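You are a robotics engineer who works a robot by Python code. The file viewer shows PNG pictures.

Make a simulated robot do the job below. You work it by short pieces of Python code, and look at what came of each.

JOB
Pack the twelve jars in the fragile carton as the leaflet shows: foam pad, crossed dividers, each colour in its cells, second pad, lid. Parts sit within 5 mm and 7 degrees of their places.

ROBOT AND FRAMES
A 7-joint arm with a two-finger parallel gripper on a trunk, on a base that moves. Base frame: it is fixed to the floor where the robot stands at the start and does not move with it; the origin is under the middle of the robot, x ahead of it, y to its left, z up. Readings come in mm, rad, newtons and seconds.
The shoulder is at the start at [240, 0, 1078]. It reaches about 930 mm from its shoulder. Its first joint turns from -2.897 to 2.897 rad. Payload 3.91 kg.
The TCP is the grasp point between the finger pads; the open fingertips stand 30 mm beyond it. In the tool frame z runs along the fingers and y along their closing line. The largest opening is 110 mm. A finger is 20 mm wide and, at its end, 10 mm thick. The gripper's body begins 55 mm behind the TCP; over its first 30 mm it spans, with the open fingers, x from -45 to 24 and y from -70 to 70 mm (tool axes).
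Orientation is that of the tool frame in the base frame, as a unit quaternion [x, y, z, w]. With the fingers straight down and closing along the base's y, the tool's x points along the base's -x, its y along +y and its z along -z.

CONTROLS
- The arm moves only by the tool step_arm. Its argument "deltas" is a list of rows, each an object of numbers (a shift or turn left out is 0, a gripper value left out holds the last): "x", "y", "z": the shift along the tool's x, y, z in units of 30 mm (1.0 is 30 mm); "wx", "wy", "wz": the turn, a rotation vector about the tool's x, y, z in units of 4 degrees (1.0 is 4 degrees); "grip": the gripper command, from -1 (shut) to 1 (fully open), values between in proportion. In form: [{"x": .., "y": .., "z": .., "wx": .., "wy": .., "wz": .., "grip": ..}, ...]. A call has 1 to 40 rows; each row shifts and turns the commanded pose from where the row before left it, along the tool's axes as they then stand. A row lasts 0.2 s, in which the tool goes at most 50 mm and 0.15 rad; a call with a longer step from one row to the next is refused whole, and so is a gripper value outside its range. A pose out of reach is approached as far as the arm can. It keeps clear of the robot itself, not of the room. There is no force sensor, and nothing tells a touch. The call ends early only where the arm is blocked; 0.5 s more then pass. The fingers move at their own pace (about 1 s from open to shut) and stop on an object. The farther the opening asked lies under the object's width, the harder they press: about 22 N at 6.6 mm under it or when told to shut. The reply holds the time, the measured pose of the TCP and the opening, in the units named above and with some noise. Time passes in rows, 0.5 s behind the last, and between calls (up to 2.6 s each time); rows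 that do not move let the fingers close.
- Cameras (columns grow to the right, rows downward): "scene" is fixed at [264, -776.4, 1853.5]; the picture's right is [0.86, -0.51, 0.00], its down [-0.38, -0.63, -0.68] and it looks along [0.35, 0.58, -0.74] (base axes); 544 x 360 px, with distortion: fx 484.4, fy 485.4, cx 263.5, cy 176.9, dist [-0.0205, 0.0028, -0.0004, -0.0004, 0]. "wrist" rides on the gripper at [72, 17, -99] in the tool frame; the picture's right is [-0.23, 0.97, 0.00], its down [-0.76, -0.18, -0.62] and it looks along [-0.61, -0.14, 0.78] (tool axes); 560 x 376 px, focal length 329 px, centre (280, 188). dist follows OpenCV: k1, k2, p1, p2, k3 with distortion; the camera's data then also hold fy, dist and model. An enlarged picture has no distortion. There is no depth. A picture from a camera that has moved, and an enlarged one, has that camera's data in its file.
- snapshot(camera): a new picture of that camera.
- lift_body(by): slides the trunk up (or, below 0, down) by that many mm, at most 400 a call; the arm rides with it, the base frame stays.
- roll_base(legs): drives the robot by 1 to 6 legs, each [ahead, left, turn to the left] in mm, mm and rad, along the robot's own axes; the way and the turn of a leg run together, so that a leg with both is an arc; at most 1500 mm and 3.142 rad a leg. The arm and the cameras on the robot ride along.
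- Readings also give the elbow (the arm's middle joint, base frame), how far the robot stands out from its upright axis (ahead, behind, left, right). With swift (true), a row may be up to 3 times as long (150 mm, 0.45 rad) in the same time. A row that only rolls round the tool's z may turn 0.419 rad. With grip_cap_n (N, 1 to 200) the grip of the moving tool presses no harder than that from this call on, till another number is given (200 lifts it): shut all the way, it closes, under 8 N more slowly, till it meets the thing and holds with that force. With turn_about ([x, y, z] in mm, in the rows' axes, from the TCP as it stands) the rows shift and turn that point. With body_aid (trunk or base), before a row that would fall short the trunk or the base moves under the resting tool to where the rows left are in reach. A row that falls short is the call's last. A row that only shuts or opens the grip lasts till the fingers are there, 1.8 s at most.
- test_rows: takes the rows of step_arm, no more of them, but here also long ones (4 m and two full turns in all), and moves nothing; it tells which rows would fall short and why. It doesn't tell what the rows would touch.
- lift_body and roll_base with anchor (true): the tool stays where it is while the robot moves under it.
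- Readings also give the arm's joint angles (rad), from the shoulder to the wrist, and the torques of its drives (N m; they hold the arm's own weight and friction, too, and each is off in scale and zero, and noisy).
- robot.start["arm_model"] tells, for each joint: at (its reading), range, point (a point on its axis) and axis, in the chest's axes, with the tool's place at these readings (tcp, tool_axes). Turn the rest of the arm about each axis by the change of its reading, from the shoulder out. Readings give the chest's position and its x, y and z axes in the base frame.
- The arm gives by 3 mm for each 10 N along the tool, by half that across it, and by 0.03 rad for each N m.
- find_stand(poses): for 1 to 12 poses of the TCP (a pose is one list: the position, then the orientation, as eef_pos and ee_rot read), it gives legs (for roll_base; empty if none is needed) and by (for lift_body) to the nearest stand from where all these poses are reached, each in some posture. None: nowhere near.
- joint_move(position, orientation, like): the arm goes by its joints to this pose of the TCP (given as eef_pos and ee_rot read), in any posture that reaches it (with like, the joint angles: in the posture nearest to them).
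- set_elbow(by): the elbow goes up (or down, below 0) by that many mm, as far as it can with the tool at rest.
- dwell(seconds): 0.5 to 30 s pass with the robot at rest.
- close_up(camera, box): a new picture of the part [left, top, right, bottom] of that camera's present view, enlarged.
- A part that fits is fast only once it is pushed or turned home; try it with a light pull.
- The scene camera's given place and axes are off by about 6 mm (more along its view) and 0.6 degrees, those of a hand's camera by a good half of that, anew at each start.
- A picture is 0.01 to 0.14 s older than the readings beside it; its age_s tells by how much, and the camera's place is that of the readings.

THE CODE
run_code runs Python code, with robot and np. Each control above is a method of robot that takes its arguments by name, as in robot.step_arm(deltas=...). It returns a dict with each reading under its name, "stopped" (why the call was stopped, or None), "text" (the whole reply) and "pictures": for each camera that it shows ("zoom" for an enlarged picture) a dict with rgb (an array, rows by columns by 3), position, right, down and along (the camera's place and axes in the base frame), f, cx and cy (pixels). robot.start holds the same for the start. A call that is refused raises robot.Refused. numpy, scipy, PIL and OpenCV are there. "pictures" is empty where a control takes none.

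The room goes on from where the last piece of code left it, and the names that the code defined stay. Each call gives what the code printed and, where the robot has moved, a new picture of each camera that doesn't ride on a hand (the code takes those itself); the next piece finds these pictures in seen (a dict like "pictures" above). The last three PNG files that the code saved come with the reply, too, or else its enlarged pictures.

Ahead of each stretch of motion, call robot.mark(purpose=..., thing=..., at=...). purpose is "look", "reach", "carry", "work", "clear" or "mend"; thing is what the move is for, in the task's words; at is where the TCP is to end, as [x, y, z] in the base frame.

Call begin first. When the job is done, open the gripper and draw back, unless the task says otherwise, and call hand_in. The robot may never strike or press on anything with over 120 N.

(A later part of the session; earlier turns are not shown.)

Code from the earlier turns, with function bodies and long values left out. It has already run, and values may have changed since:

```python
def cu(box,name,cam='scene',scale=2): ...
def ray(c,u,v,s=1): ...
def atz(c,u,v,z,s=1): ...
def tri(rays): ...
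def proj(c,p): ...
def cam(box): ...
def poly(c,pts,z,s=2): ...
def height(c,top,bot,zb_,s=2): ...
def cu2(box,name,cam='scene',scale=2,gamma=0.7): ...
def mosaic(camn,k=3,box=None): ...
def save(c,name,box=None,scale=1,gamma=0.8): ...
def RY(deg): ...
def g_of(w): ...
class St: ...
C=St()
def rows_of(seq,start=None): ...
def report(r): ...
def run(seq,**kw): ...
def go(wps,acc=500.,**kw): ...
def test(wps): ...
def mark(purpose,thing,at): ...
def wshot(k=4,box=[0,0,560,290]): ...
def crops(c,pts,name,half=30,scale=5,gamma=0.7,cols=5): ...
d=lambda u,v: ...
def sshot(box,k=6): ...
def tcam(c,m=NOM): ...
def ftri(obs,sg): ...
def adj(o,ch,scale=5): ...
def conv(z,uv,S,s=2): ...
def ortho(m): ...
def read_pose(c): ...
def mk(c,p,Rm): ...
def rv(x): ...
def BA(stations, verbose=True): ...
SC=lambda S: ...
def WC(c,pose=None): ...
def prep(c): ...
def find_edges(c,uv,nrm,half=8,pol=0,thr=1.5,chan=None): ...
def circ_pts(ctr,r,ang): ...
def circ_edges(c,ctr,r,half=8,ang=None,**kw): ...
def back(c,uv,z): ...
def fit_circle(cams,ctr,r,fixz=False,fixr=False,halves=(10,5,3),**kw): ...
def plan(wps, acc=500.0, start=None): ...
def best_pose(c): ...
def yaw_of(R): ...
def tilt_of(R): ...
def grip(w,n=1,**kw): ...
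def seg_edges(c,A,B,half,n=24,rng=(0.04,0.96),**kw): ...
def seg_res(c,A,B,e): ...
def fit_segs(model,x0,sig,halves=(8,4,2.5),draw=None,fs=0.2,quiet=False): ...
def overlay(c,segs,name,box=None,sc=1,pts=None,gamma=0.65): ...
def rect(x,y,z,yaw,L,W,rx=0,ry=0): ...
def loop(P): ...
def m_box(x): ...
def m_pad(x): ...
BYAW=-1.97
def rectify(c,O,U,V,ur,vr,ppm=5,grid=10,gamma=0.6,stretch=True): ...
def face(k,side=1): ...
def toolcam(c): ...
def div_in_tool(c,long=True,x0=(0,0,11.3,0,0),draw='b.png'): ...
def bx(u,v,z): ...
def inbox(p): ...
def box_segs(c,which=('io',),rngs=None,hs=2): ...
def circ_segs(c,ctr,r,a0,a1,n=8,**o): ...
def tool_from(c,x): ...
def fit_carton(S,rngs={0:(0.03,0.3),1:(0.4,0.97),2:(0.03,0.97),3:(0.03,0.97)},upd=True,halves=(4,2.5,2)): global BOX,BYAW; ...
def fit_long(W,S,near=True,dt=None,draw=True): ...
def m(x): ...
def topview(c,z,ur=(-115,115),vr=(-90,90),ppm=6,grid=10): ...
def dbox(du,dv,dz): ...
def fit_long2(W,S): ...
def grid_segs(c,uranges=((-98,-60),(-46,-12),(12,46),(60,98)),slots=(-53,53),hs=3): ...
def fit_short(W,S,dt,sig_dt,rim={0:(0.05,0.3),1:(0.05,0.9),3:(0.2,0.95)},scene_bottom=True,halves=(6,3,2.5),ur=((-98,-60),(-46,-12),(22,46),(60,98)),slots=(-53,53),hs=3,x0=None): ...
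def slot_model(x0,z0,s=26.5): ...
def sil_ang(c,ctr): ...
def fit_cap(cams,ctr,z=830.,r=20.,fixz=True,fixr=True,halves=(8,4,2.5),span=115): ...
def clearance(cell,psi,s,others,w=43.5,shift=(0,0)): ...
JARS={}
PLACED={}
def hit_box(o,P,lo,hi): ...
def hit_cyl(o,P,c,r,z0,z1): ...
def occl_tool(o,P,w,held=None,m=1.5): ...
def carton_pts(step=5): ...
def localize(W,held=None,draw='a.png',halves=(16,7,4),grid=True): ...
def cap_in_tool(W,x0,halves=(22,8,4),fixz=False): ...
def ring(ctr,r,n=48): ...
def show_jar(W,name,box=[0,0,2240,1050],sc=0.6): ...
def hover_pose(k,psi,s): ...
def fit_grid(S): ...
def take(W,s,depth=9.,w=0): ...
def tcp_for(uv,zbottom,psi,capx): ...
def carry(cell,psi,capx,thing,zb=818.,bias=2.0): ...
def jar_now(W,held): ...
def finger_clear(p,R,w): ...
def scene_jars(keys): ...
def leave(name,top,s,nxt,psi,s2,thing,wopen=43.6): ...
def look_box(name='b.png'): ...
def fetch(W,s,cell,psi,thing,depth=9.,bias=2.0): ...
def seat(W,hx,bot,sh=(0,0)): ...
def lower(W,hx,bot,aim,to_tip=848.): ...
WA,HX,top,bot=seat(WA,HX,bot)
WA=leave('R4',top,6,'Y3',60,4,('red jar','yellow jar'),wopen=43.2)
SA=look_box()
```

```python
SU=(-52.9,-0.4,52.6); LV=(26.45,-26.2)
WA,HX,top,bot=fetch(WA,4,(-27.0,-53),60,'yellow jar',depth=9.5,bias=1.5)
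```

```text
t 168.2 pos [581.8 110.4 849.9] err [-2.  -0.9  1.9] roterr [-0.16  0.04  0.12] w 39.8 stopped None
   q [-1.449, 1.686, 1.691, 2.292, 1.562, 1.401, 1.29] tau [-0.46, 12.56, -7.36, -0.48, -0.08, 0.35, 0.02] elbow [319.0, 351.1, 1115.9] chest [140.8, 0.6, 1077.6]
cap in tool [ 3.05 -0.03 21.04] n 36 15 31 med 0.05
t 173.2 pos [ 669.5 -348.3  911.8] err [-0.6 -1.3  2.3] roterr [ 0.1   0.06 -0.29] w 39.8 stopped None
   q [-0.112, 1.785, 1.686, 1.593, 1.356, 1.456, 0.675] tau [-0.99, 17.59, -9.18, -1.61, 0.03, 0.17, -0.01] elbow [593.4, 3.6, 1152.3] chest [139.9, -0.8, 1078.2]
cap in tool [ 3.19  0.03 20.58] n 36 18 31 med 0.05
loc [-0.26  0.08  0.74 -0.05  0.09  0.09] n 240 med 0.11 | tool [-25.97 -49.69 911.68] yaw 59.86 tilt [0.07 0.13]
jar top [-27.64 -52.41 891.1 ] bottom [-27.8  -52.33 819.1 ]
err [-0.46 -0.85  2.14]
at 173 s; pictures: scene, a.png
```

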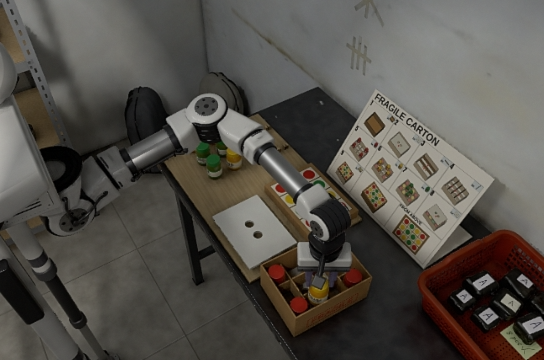

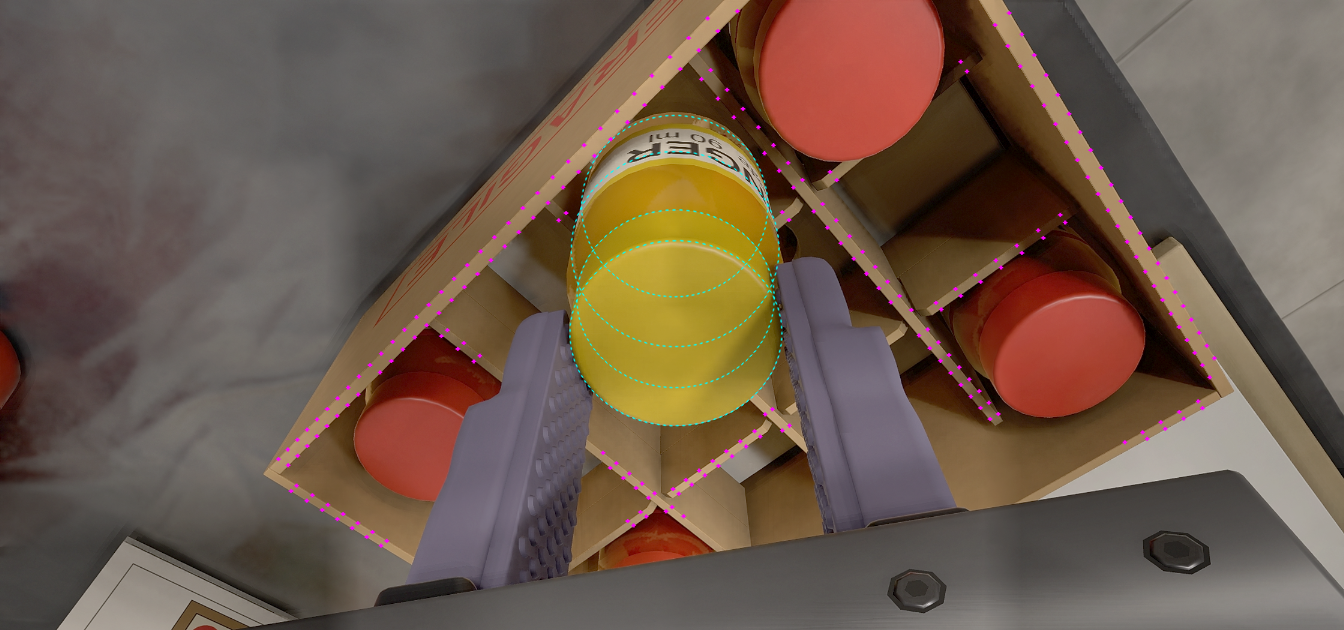

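```python
def direct(W,hx,bot,sh):
    dz=761.2-bot[2]
    go([dict(p=C.p+dbox(*sh,-3.5),v=20,r=1.2),dict(p=C.p+dbox(*sh,dz+14),v=42),dict(p=C.p+dbox(*sh,dz),v=24)],acc=150)
    W=wshot(); hx,top,bot=jar_now(W,hx); show_jar(W,'a.png',sc=0.6); print('err',inbox(W['pose'][0])-inbox(C.p),'clear',finger_clear(*W['pose'],39.9)); return W,hx,top,bot
WA,HX,top,bot=direct(WA,HX,bot,(0.7,-0.6))
assert bot[2]<763.3
scene_jars(['Y4'])
WA=leave('Y3',top,3,'Y4',60,-4,('yellow jar','yellow jar'),wopen=44); SA=look_box()
```

```text
t 175.6 pos [ 670.1 -348.5  853.9] err [-0.7 -0.9  2.3] roterr [ 0.04  0.16 -0.29] w 39.8 stopped None
   q [-0.098, 1.712, 1.759, 1.593, 1.431, 1.382, 0.663] tau [-0.37, 17.44, -8.86, -1.1, 0.06, 0.14, -0.03] elbow [597.3, 0.7, 1120.6] chest [139.9, -0.7, 1078.2]
cap in tool [ 3.19  0.02 20.57] n 36 17 22 med 0.05
loc [-0.3  -0.55  1.02  0.02  0.01  0.04] n 153 med 0.14 | tool [-25.2  -50.68 854.57] yaw 59.83 tilt [0.09 0.08]
jar top [-26.84 -53.4  834.  ] bottom [-26.94 -53.29 762.  ]
err [-0.39 -1.24  2.94] clear (np.float64(4.2), np.float64(4.4))
{'Y4': ([-0.9, -1.6], 0.18, [147.0, 146.0, 141.0])}
t 176.4 pos [ 669.8 -348.7  853.7] err [-1.  -1.1  2.1] roterr [-0.    0.   -0.29] w 43.7 stopped None
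   q [-0.096, 1.712, 1.761, 1.593, 1.431, 1.381, 0.663] tau [-0.65, 17.37, -8.57, -1.35, -0.03, 0.26, 0.0] elbow [600.3, 0.6, 1119.9] chest [139.8, -0.7, 1078.2]
t 180.8 pos [736.9 185.1 874.5] err [0.4 0.1 1.5] roterr [-0.    0.   -0.29] w 53.7 stopped None
   q [-1.196, 1.717, 1.696, 1.693, 1.438, 1.428, 1.653] tau [-1.08, 16.5, -8.56, -0.88, 0.05, 0.18, -0.04] elbow [404.1, 317.6, 1125.2] chest [139.8, -0.7, 1078.2]
cap in tool [-2.4   1.1  44.84] n 52 23 33 med 0.07
carton [ 697.24 -299.08   -1.97]
R3 [78.24 51.97] 0.05 [50] | R2 [-79.82 -51.37] 0.13 [48] | R1 [-80.74  51.31] 0.05 [50] | R4 [ 77.07 -52.05] 0.06 [50] | Y3 [-27.53 -53.55] 0.04 [50] |
at 181 s; pictures: scene, a.png, b.png
```

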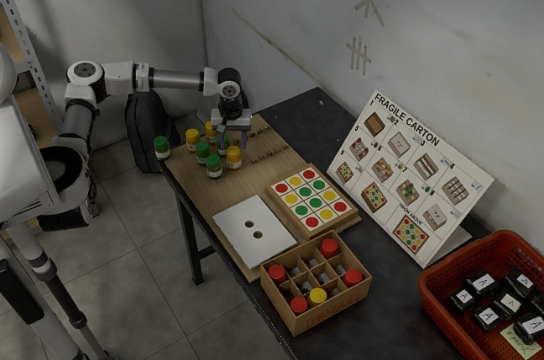

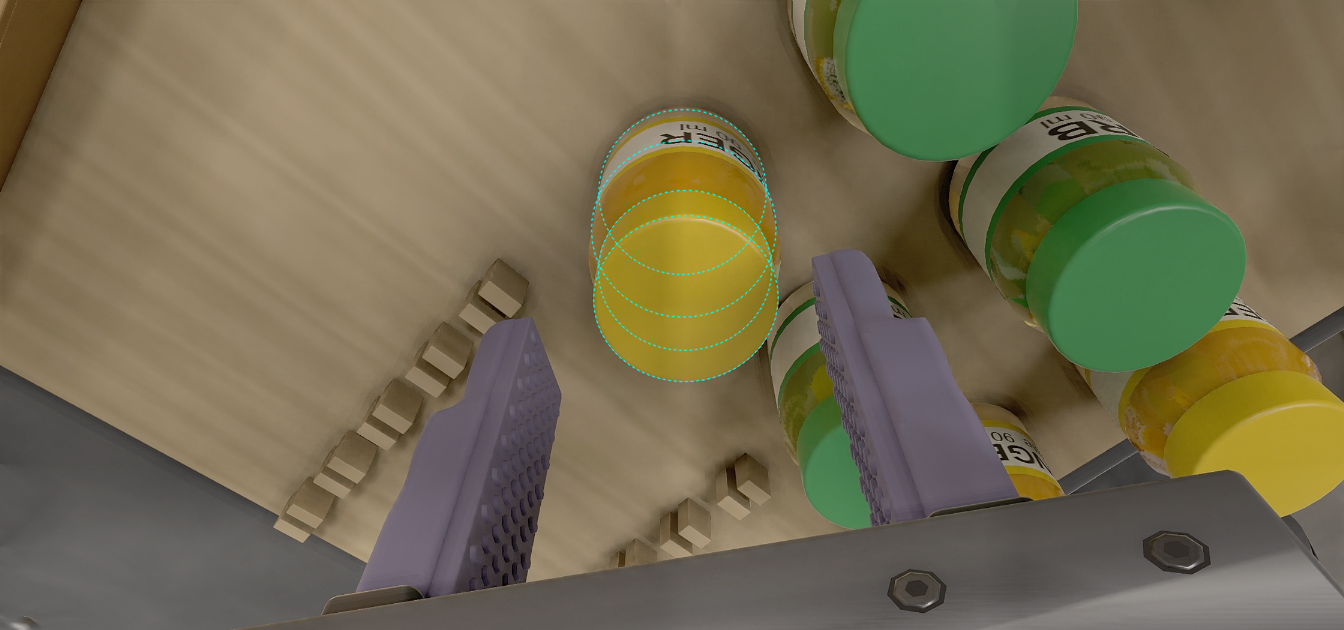

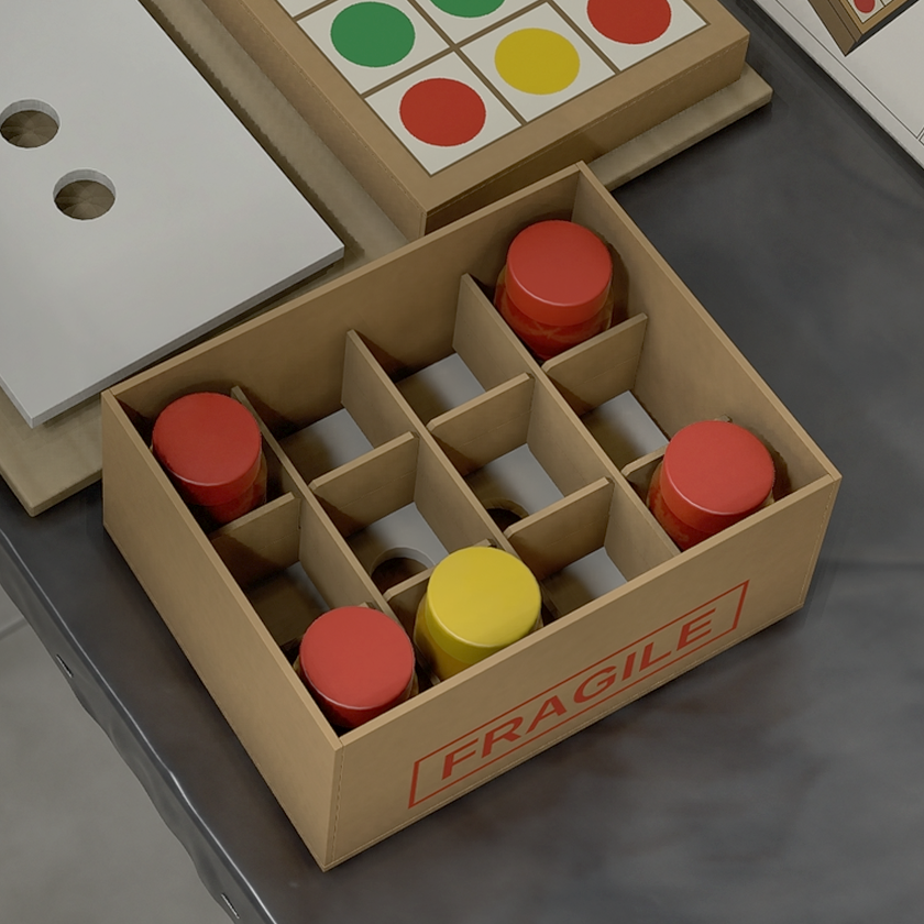

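```python
WA,HX,top,bot=fetch(WA,-4,(27.0,53),60,'yellow jar',depth=9.5,bias=1.0)
for cell in [(79.3,0),(-79.3,0)]:
    for du in (0,-1.2*np.sign(cell[0])):
        best=sorted([(round(clearance(cell,psi,s,[v for v in PLACED.values()],w=40,shift=(du,dv)),1),psi,s,dv) for psi in range(-40,42,2) for s in range(-5,6) for dv in (-0.5,0,0.5)],reverse=True)
        print(cell,du,[(float(b[0]),*b[1:]) for b in best[:5]], round(clearance(cell,0,0,list(PLACED.values()),w=40),1))
```

```text
t 182.7 pos [733.9 183.  852. ] err [-0.8 -1.2  3.3] roterr [-0.    0.   -0.29] w 39.6 stopped None
   q [-1.194, 1.689, 1.73, 1.703, 1.473, 1.398, 1.639] tau [-0.69, 16.33, -8.64, -0.91, -0.02, 0.28, 0.0] elbow [403.0, 318.4, 1112.9] chest [139.8, -0.7, 1078.2]
cap in tool [-5.78  0.06 22.08] n 35 12 30 med 0.08
t 187.6 pos [ 721.7 -254.5  913.6] err [-1.3 -1.5  3. ] roterr [-0.1  -0.06 -0.13] w 39.6 stopped None
   q [-0.323, 1.815, 1.703, 1.627, 1.332, 1.428, 0.862] tau [-0.39, 16.96, -8.93, -2.44, -0.09, 0.33, 0.05] elbow [584.5, 78.9, 1158.2] chest [139.8, -0.7, 1078.2]
cap in tool [-5.72 -0.08 21.99] n 35 20 30 med 0.06
loc [ 0.67  0.61  0.81 -0.03  0.07  0.04] n 188 med 0.1 | tool [ 23.85  46.15 913.98] yaw 59.89 tilt [-0.08 -0.04]
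jar top [ 26.81  51.03 891.99] bottom [ 26.86  50.92 819.99]
err [-0.31 -0.82  3.4 ]
(79.3, 0) 0 [(2.4, 36, -3, 0.5), (2.3, 38, -4, 0.5), (2.3, 34, -2, 0.5), (2.2, 34, -2, 0), (2.2, 32, -1, 0.5)] 1.6
(79.3, 0) -1.2 [(2.8, 36, -2, 0.5), (2.7, 38, -3, 0.5), (2.6, 34, -1, 0.5), (2.5, 40, -4, 0.5), (2.5, 34, -1, 0)] 1.6
(-79.3, 0) 0 [(1.6, -36, 2, 0.5), (1.4, 34, 1, -0.5), (1.4, -34, 1, 0.5), (1.4, -38, 3, 0.5), (1.3, 36, 2, -0.5)] 0.9
(-79.3, 0) 1.2 [(2.0, -36, 1, 0.5), (1.9, -38, 2, 0.5), (1.8, 34, 0, -0.5), (1.8, -34, 0, 0.5), (1.7, 36, 1, -0.5)] 0.9
at 188 s; pictures: scene, a.png
```

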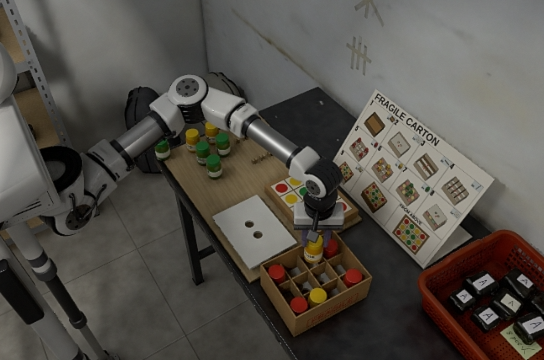

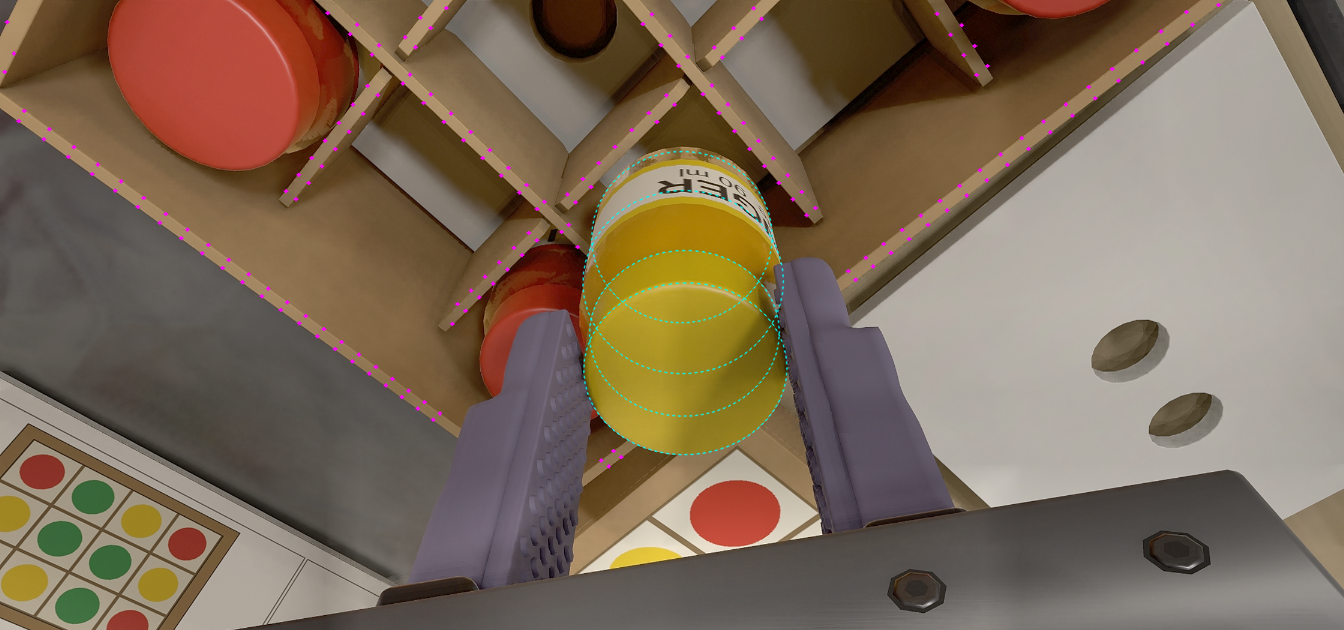

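```python
WA,HX,top,bot=direct(WA,HX,bot,(0.4,1.3))
assert bot[2]<763.3
scene_jars(['Y1','Y2'])
WA=leave('Y4',top,-5,'Y2',34,-1.5,('yellow jar','yellow jar'),wopen=44); SA=look_box()
```

```text
t 190.0 pos [ 721.3 -251.5  855.1] err [-2.1  0.2  3.3] roterr [-0.1  -0.06 -0.13] w 39.6 stopped None
   q [-0.314, 1.742, 1.782, 1.637, 1.41, 1.351, 0.845] tau [-0.24, 16.48, -8.53, -1.9, -0.01, 0.29, 0.04] elbow [590.4, 78.3, 1132.6] chest [139.8, -0.7, 1078.2]
cap in tool [-5.58  0.01 21.63] n 35 19 30 med 0.04
loc [ 0.44  0.86  0.67 -0.03  0.07  0.11] n 167 med 0.1 | tool [ 23.35  48.43 855.37] yaw 59.94 tilt [-0.09  0.01]
jar top [ 26.13  53.23 833.73] bottom [ 26.12  53.11 761.73]
err [-1.21  0.16  3.58] clear (np.float64(6.5), np.float64(5.7))
{'Y1': ([1.5, -0.6], 0.72, [118.0, 99.0, 16.0]), 'Y2': ([0.3, 0.6], 0.53, [123.0, 122.0, 117.0])}
t 190.8 pos [ 721.6 -252.   853.5] err [-1.8 -0.3  1.7] roterr [ 0.06 -0.1  -0.23] w 44.6 stopped None
   q [-0.314, 1.74, 1.782, 1.635, 1.412, 1.351, 0.846] tau [-0.73, 16.82, -8.53, -1.29, -0.01, 0.23, -0.02] elbow [590.4, 78.3, 1132.6] chest [139.7, -0.7, 1078.2]
t 195.4 pos [734.3 326.9 874.1] err [ 0.3 -1.   1.1] roterr [ 0.06 -0.22 -0.09] w 54.4 stopped None
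   q [-1.29, 1.689, 1.709, 1.424, 1.433, 1.449, 2.464] tau [-0.73, 19.01, -8.61, -1.0, 0.02, 0.22, -0.05] elbow [373.5, 334.7, 1117.0] chest [139.9, -0.7, 1078.7]
cap in tool [-0.2   1.43 43.89] n 52 24 33 med 0.06
carton [ 697.24 -299.08   -1.97]
R3 [78.23 51.96] 0.05 [50] | R2 [-79.8  -51.36] 0.13 [48] | R1 [-80.72  51.32] 0.06 [50] | R4 [ 77.09 -52.05] 0.05 [50] | Y3 [-27.53 -53.55] 0.05 [50] | Y4 [26.11 52.99] 0.03 [50] |
at 195 s; pictures: scene, a.png, b.png
```

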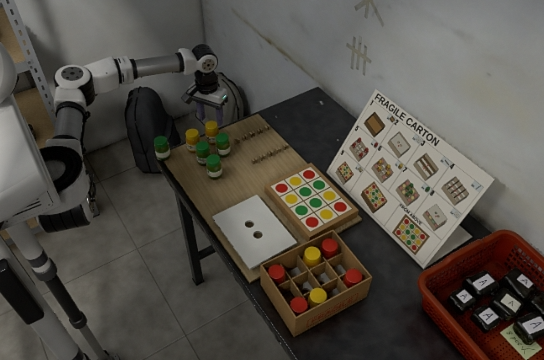

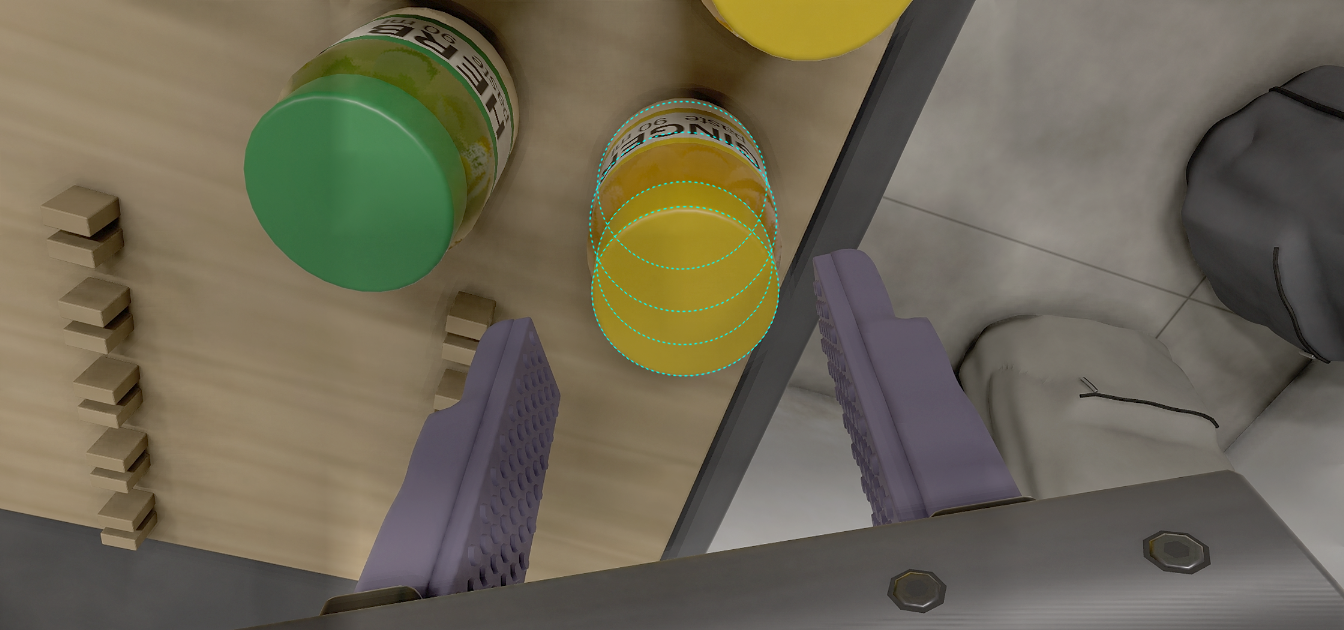

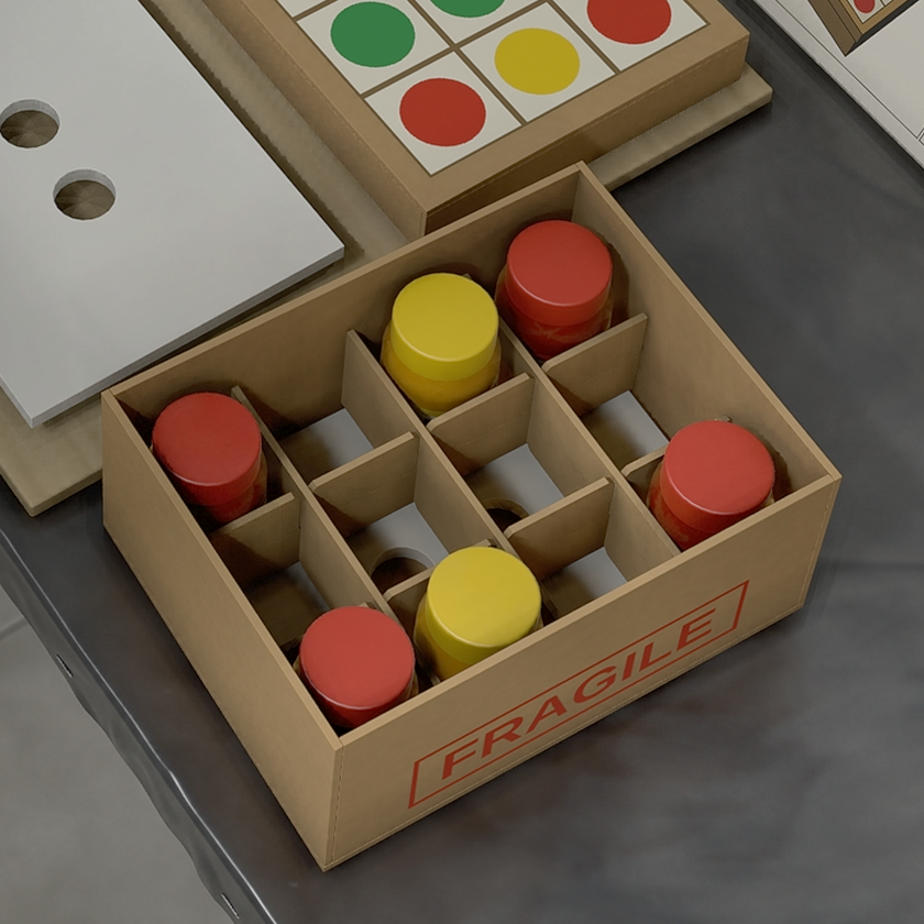

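```python
def take(W,s,depth=9.,w=0):
    x=W['capx']; e=x-np.array([s,0,30-depth]); e[:2]*=0.6; tgt=C.p+C.R@e
    seq=plan([dict(p=tgt+[0,0,12],v=60,r=3),dict(p=tgt,v=45)],acc=250); seq+=[seq[-1],(seq[-1][0],seq[-1][1],w)]
    return run(seq)
def best_place(cell,s,psis,rng=1.0):
    g=np.arange(-rng,rng+0.01,0.25)
    b=max((clearance(cell,psi,s,list(PLACED.values()),w=40,shift=(a,c))-0.3*np.hypot(a,c),psi,a,c) for psi in psis for a in g for c in g)
    print('best',b); return b[1],np.array(cell)+b[2:]
def fetch2(W,s,cell,psis,thing,depth=9.):
    r=take(W,s,depth)
    Wb=wshot(box=[150,20,420,260]); x=cap_in_tool(Wb,[s,0,30-depth],halves=(16,8,4))
    if not(38<r['gripper_width']<41.5) or abs(x[0])>7.6: show_jar(Wb,'a.png',[0,0,1080,960],1); raise Exception('check the grip')
    psi,aim=best_place(cell,x[0],psis)
    carry(aim+[0.6,0.4],psi,x,thing,bias=0.5)
    W=wshot(); hx,top,bot=jar_now(W,x); show_jar(W,'a.png',sc=0.6); print('err',inbox(W['pose'][0])-inbox(C.p),'aim',aim); return W,hx,top,bot,aim
WA,HX,top,bot,aim=fetch2(WA,-1.5,(79.0,0),range(24,42),'yellow jar',depth=8.5)
```

```text
t 197.6 pos [731.2 327.3 852.6] err [-1.6 -0.9  2. ] roterr [ 0.06 -0.22 -0.09] w 39.6 stopped None
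   q [-1.292, 1.662, 1.733, 1.428, 1.459, 1.419, 2.463] tau [-0.93, 18.69, -8.43, -1.24, 0.02, 0.31, 0.0] elbow [371.7, 336.0, 1104.5] chest [139.8, -0.7, 1078.7]
cap in tool [-1.58 -0.   22.02] n 36 15 30 med 0.09
best (np.float64(2.593086651902496), 34, np.float64(-0.75), np.float64(1.0))
t 203.2 pos [ 773.1 -301.5  911.9] err [-1.2 -0.3  1.4] roterr [ 0.06 -0.22 -0.09] w 39.6 stopped None
   q [-0.129, 1.785, 1.745, 1.312, 1.321, 1.461, 1.433] tau [0.02, 19.46, -8.41, -2.09, 0.07, 0.18, -0.07] elbow [592.6, 11.1, 1148.9] chest [139.8, -0.4, 1076.7]
cap in tool [-1.45 -0.05 21.64] n 36 17 30 med 0.05
loc [-0.01 -0.01  0.87 -0.03  0.03  0.12] n 150 med 0.09 | tool [ 76.47  -0.71 912.33] yaw 34.06 tilt [ 0.01 -0.21]
jar top [ 77.78   0.07 890.69] bottom [ 78.04   0.1  818.69]
err [-0.57 -1.23  1.8 ] aim [78.25  1.  ]
at 203 s; pictures: scene, a.png
```

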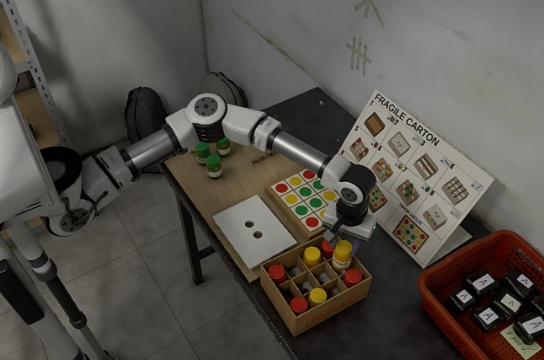

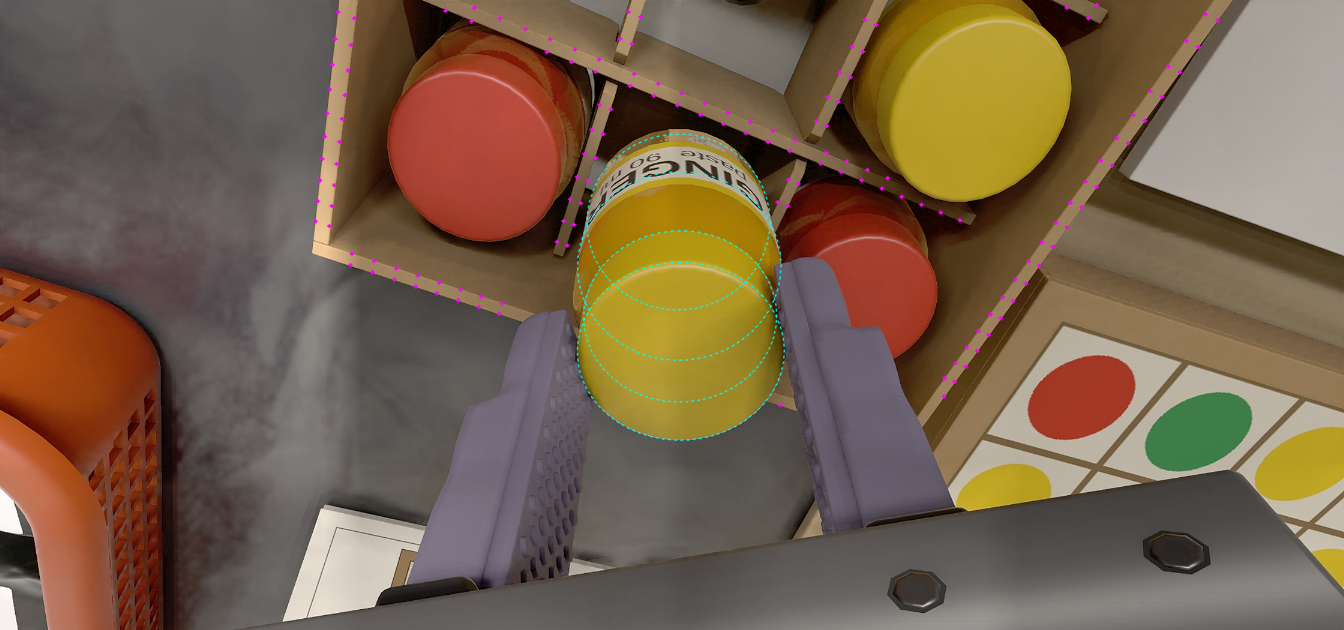

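```python
WA,HX,top,bot=direct(WA,HX,bot,(0.9,0.0))
assert bot[2]<763.3
WA=leave('Y2',top,-2.1,'Y1',34,0.5,('yellow jar','yellow jar'),wopen=43.0); SA=look_box()
```

```text
t 205.5 pos [ 774.4 -302.3  855.3] err [-0.8 -1.1  2.3] roterr [ 0.06 -0.22 -0.09] w 39.6 stopped None
   q [-0.122, 1.709, 1.799, 1.312, 1.381, 1.388, 1.426] tau [-0.47, 19.63, -8.29, -2.01, -0.02, 0.28, 0.01] elbow [600.4, 7.7, 1118.8] chest [139.7, -0.4, 1076.8]
cap in tool [-1.44  0.   21.63] n 36 14 30 med 0.05
loc [-0.25  0.59  0.68 -0.05  0.03  0.19] n 135 med 0.08 | tool [ 77.87  -0.05 855.28] yaw 34.05 tilt [ 0.  -0.2]
jar top [ 79.14   0.76 833.66] bottom [ 79.4    0.77 761.66]
err [-0.07 -0.57  2.25] clear (np.float64(1.9), np.float64(3.1))
t 206.2 pos [ 774.4 -302.4  855.2] err [-0.8 -1.2  2.2] roterr [ 0.06 -0.22 -0.09] w 43.4 stopped None
   q [-0.12, 1.709, 1.799, 1.311, 1.381, 1.388, 1.426] tau [-0.9, 19.3, -8.05, -1.43, 0.02, 0.17, -0.01] elbow [600.4, 7.7, 1118.8] chest [139.7, -0.4, 1076.8]
t 211.0 pos [664.8 326.8 874.7] err [-0.8 -0.2  1.7] roterr [ 0.09 -0.33 -0.23] w 54.5 stopped None
   q [-1.477, 1.754, 1.735, 1.669, 1.403, 1.389, 2.421] tau [-0.7, 17.16, -8.65, -1.15, 0.06, 0.22, -0.03] elbow [310.5, 349.3, 1136.7] chest [139.8, -0.4, 1077.0]
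cap in tool [ 2.54  0.25 44.06] n 51 18 33 med 0.07
carton [ 697.25 -299.08   -1.97]
R3 [78.22 51.94] 0.06 [50] | R2 [-79.78 -51.35] 0.13 [48] | R1 [-80.7   51.32] 0.05 [50] | R4 [ 77.1  -51.94] 0.09 [49] | Y3 [-27.51 -53.55] 0.05 [50] | Y4 [26.12 52.99] 0.03 [50] | Y2 [78.89  0.25] 0.04 [50] |
at 211 s; pictures: scene, a.png, b.png
```

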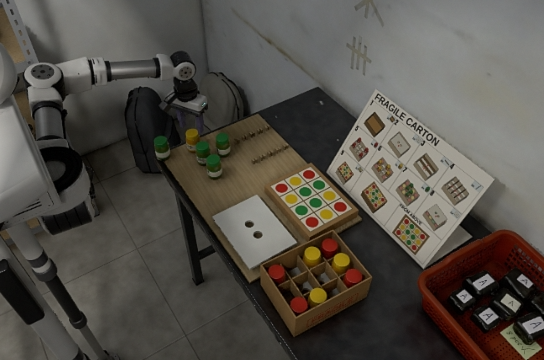

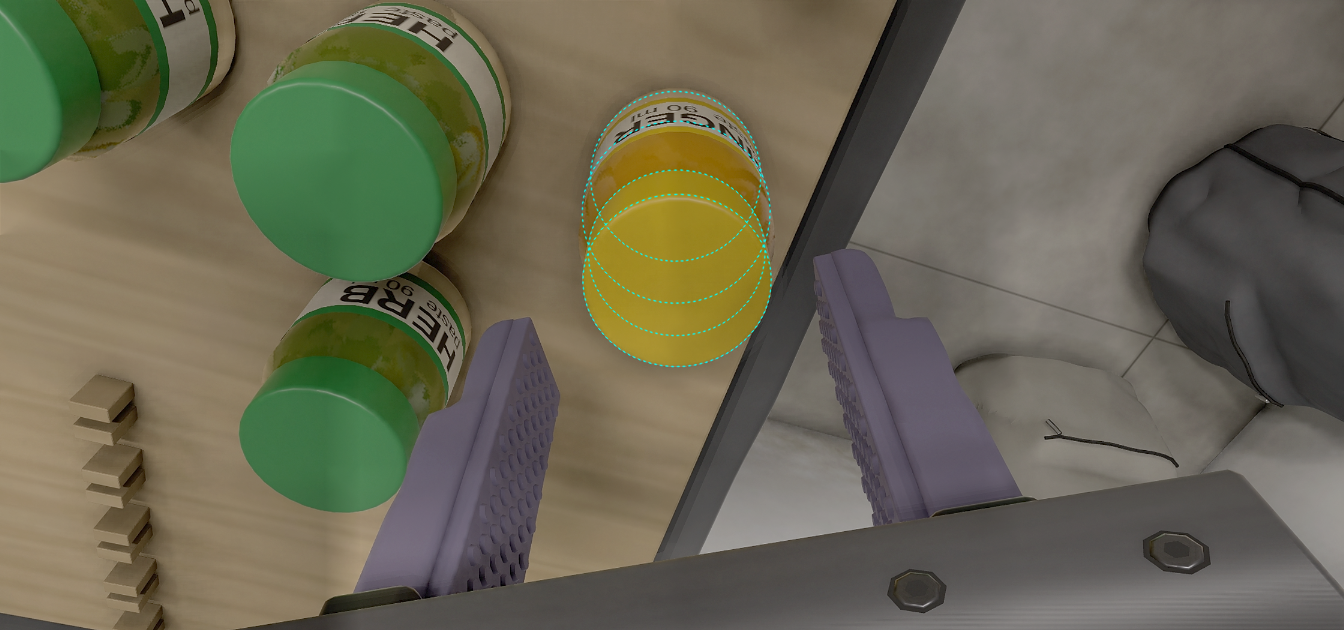

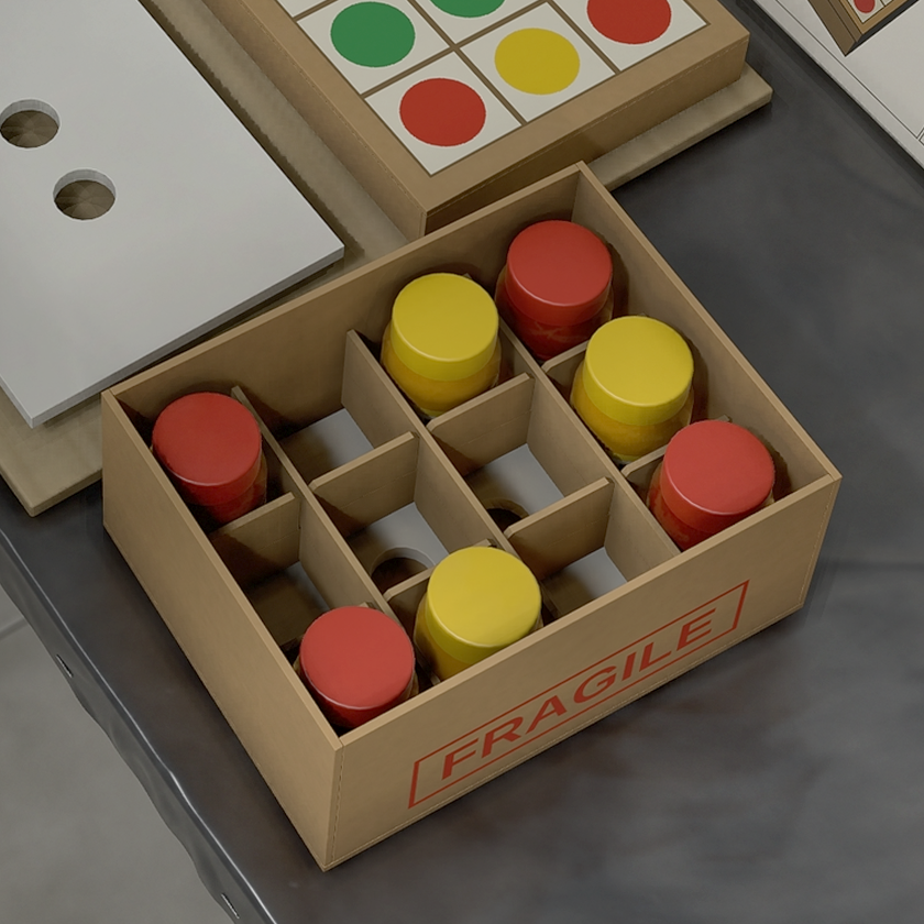

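```python
WA,HX,top,bot,aim=fetch2(WA,1.0,(-79.0,0),range(24,42),'yellow jar',depth=8.5)
```

```text
t 213.3 pos [662.9 325.7 851.5] err [-1.8 -1.   1.1] roterr [ 0.09 -0.33  0.02] w 39.6 stopped None
   q [-1.477, 1.726, 1.765, 1.677, 1.436, 1.358, 2.41] tau [-0.59, 16.43, -8.56, -1.23, -0.01, 0.28, 0.01] elbow [307.4, 350.3, 1128.4] chest [139.7, -0.4, 1077.0]
cap in tool [-0.17  0.06 22.38] n 35 15 30 med 0.08
best (np.float64(1.5089708418014602), 33, np.float64(1.0), np.float64(-0.75))
t 218.9 pos [ 619.6 -299.   912.4] err [-0.7 -2.1  1.5] roterr [ 0.25 -0.05 -0.06] w 39.6 stopped None
   q [-0.265, 1.841, 1.669, 1.868, 1.337, 1.405, 1.03] tau [-1.18, 14.97, -8.56, -1.86, 0.08, 0.21, -0.05] elbow [584.4, 55.5, 1168.4] chest [140.3, -0.1, 1078.8]
cap in tool [-0.06  0.04 22.02] n 36 14 30 med 0.07
loc [-0.03  0.13  1.11 -0.04  0.07  0.13] n 192 med 0.14 | tool [-77.08  -2.15 913.57] yaw 33.08 tilt [0.15 0.04]
jar top [-77.07  -2.02 891.55] bottom [-77.12  -1.84 819.55]
err [-0.07 -1.66  2.68] aim [-78.    -0.75]
at 219 s; pictures: scene, a.png
```

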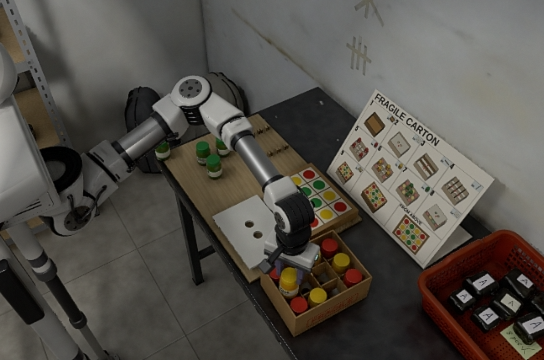

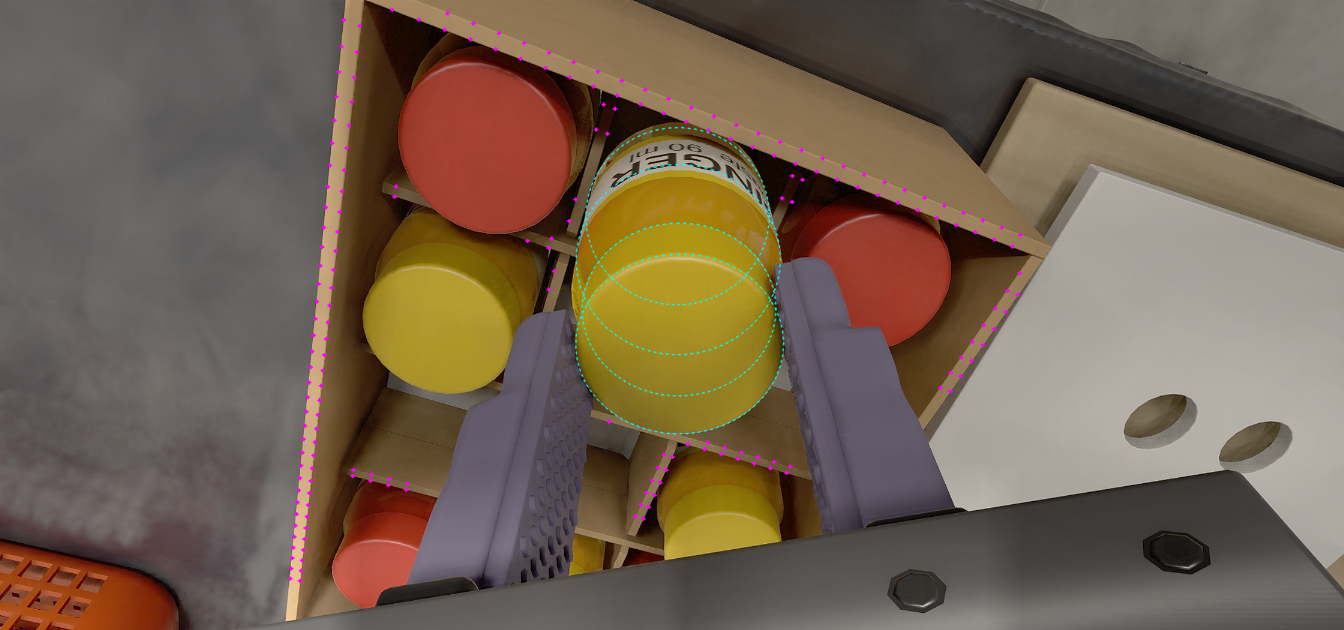

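```python
def mid(W,hx,sh,to_tip=848.):
    dz=to_tip+30-W['pose'][0][2]
    go([dict(p=C.p+dbox(*sh,-3.5),v=20,r=1.2),dict(p=C.p+dbox(*sh,dz),v=40)],acc=150)
    W=wshot(); hx,top,bot=jar_now(W,hx); show_jar(W,'a.png',sc=0.6); print('err',inbox(W['pose'][0])-inbox(C.p),'clear',finger_clear(*W['pose'],39.9)); return W,hx,top,bot
WA,HX,top,bot=mid(WA,HX,(-0.6,0.7))
```

```text
t 220.7 pos [ 619.1 -295.7  876.2] err [-0.6  0.5  0.9] roterr [ 0.25 -0.05 -0.06] w 39.6 stopped None
   q [-0.26, 1.798, 1.73, 1.881, 1.4, 1.356, 1.014] tau [-0.54, 15.24, -8.92, -1.89, -0.05, 0.28, 0.05] elbow [589.3, 58.3, 1154.5] chest [140.3, 0.0, 1078.8]
cap in tool [ 0.03  0.04 21.81] n 35 15 30 med 0.04
loc [-1.07 -0.53  0.89 -0.03  0.06  0.17] n 161 med 0.14 | tool [-78.25   0.02 877.09] yaw 33.08 tilt [ 0.21 -0.02]
jar top [-78.29   0.11 855.28] bottom [-78.27   0.37 783.28]
err [-0.64 -0.19  1.77] clear (np.float64(2.0), np.float64(1.2))
at 221 s; pictures: scene, a.png
```

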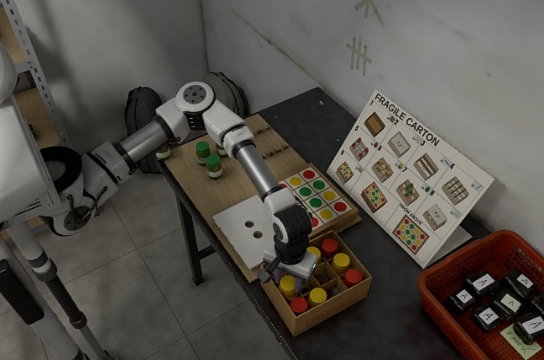

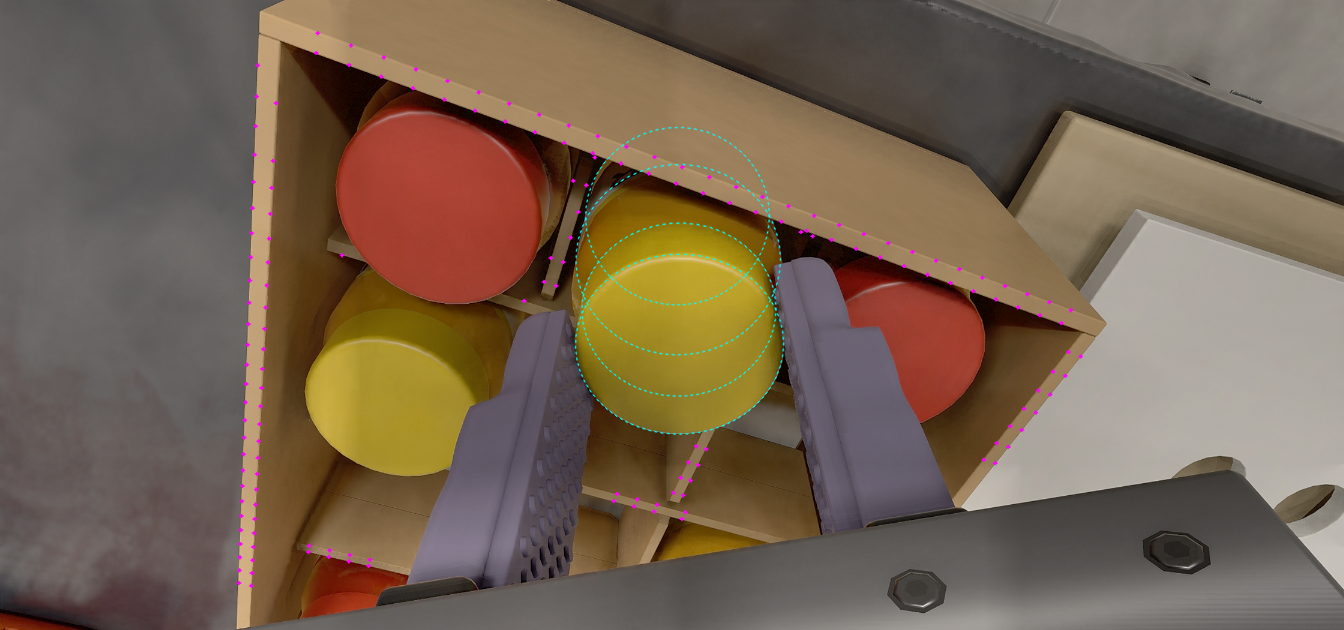

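```python
WA,HX,top,bot=seat(WA,HX,bot,(0,-0.3))
oth=list(PLACED.values())+[top[:2]]
for cell in [(-26.6,53),(26.1,-53)]:
    best=sorted([(round(clearance(cell,psi,s,oth,w=40,shift=(du,dv)),1),psi,s,du,dv) for psi in range(40,142,2) for s in range(-5,6) for du in (-1,0,1) for dv in (-1,0,1)],reverse=True)
    print(cell,[(float(b[0]),*b[1:]) for b in best[:8]], [round(clearance(cell,90,0,oth,w=40,shift=(du,0)),1) for du in (-1,0,1)])
scene_jars(['Gc','Gb','Ga','G0']);
```

```text
t 222.3 pos [ 618.5 -296.3  855.3] err [-1.2  0.2  1.8] roterr [ 0.25 -0.05 -0.06] w 39.6 stopped None
   q [-0.25, 1.77, 1.766, 1.88, 1.435, 1.332, 1.007] tau [-0.45, 15.56, -8.91, -1.45, 0.06, 0.19, -0.03] elbow [592.4, 54.3, 1141.1] chest [140.3, -0.1, 1078.8]
cap in tool [ 0.12  0.07 21.69] n 35 16 16 med 0.04
loc [0.06 0.41 0.55 0.   0.03 0.08] n 118 med 0.15 | tool [-78.04  -0.42 855.79] yaw 33.08 tilt [0.25 0.03]
jar top [-78.19  -0.33 834.1 ] bottom [-78.25  -0.02 762.1 ]
err [-0.43 -0.33  2.26] clear (np.float64(2.2), np.float64(1.6))
(-26.6, 53) [(3.9, 58, -2, 1, -1), (3.7, 56, -3, 1, -1), (3.4, 58, -3, 1, 0), (3.4, 54, -4, 1, -1), (3.4, 50, -5, 1, -1), (3.3, 60, -2, 1, -1), (3.3, 52, -4, 1, -1), (3.2, 60, -1, 0, -1)] [np.float64(2.7), np.float64(2.3), np.float64(1.3)]
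(26.1, -53) [(3.1, 126, 3, 1, 1), (2.9, 128, 4, 1, 1), (2.9, 124, 3, 1, 0), (2.8, 124, 2, 1, 1), (2.7, 132, 5, 1, 1), (2.6, 130, 5, 1, 1), (2.6, 130, 4, 1, 1), (2.6, 126, 4, 1, 0)] [np.float64(1.6), np.float64(0.6), np.float64(-0.4)]
{'Gc': ([0.0, 0.2], 0.11, [23.0, 71.0, 32.0]), 'Gb': ([0.2, -0.2], 0.07, [24.0, 74.0, 33.0]), 'Ga': ([2.0, 2.1], 0.23, [170.0, 170.0, 164.0]), 'G0': ([0.4, 0.3], 0.22, [68.0, 67.0, 66.0])}
at 222 s; pictures: scene, a.png
```

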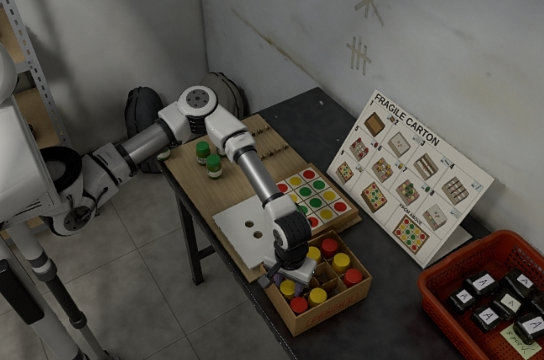

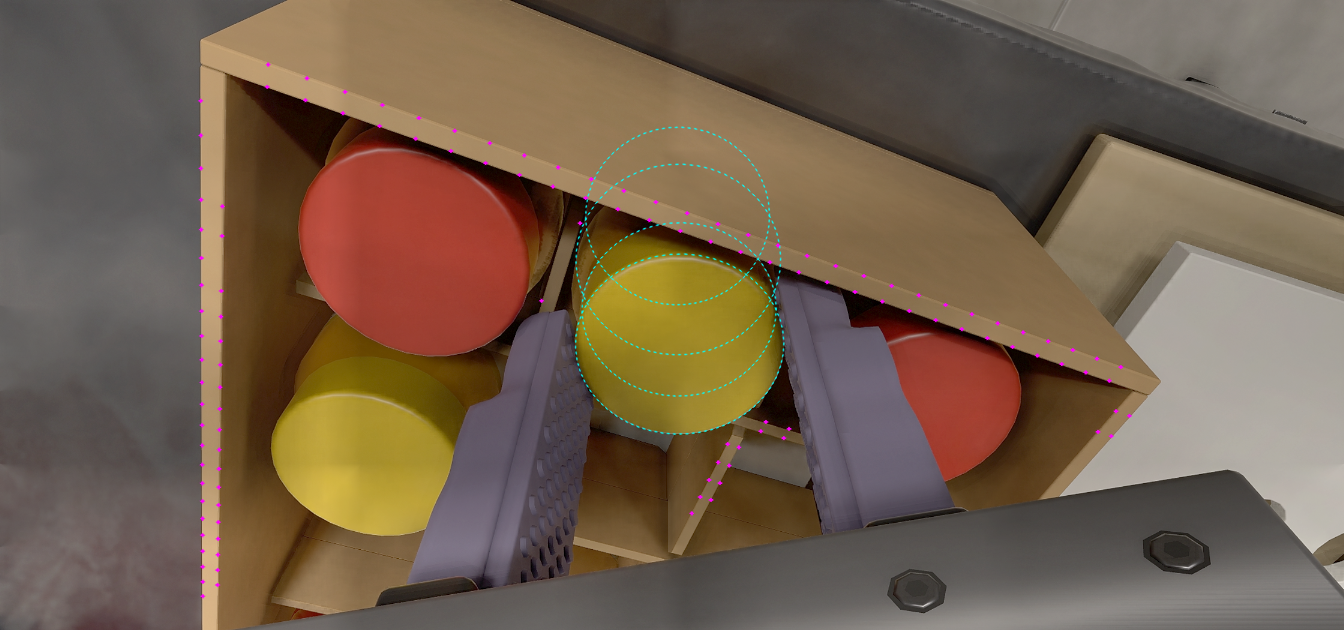

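```python
import inspect
print(C.p,C.w,JARS,top,bot)
S=robot.snapshot(camera='scene')
from PIL import Image
Image.fromarray(S['pictures']['scene']['rgb']).resize((1088,720),Image.LANCZOS).save('scene.png')
```

```text
[ 619.68 -296.5   853.54] 0 {'G0': array([564.71, 346.86]), 'Y1': array([664.37, 326.45]), 'Ga': array([735.88, 258.15]), 'Gb': array([665.91, 256.26]), 'Gc': array([667.78, 185.94])} [-78.19  -0.33 834.1 ] [-78.25  -0.02 762.1 ]
at 222 s; pictures: scene.png
```

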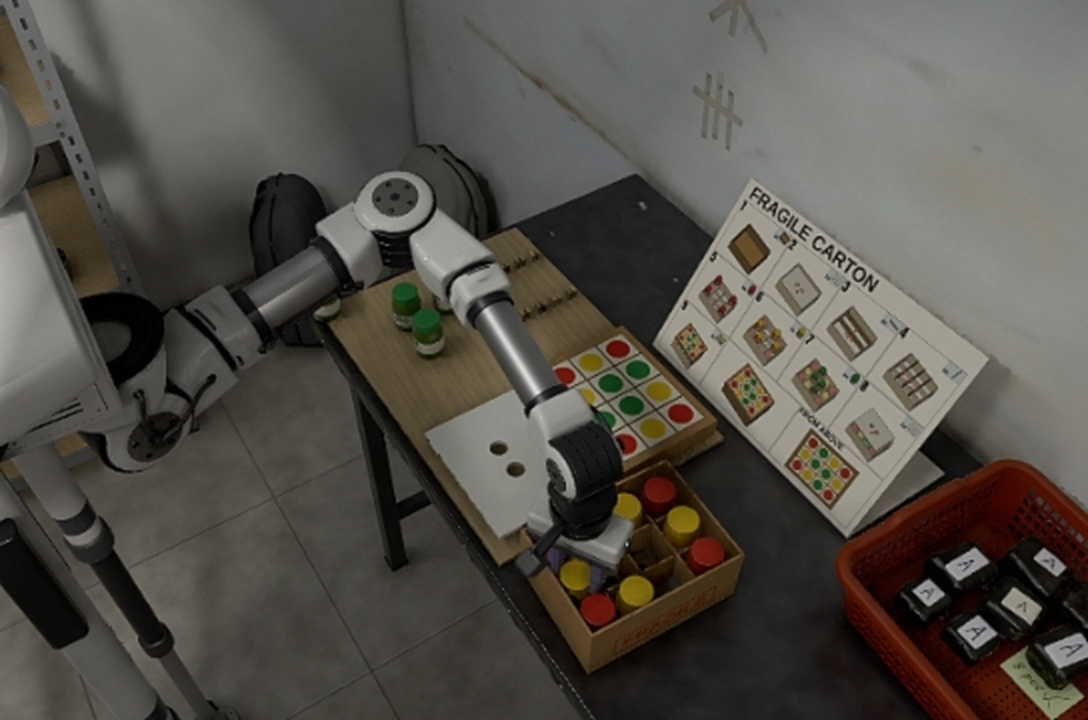

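```python
print(max((clearance((-78.2,-0.3),yaw_of(C.R)-BYAW,0,list(PLACED.values()),w=w),w) for w in (43,)), yaw_of(C.R)-BYAW, HX)
```

```text
(np.float64(0.4771816611724944), 43) 33.000000000000014 [ 0.12  0.07 21.69]
at 222 s; pictures: none, as the robot has not moved
```

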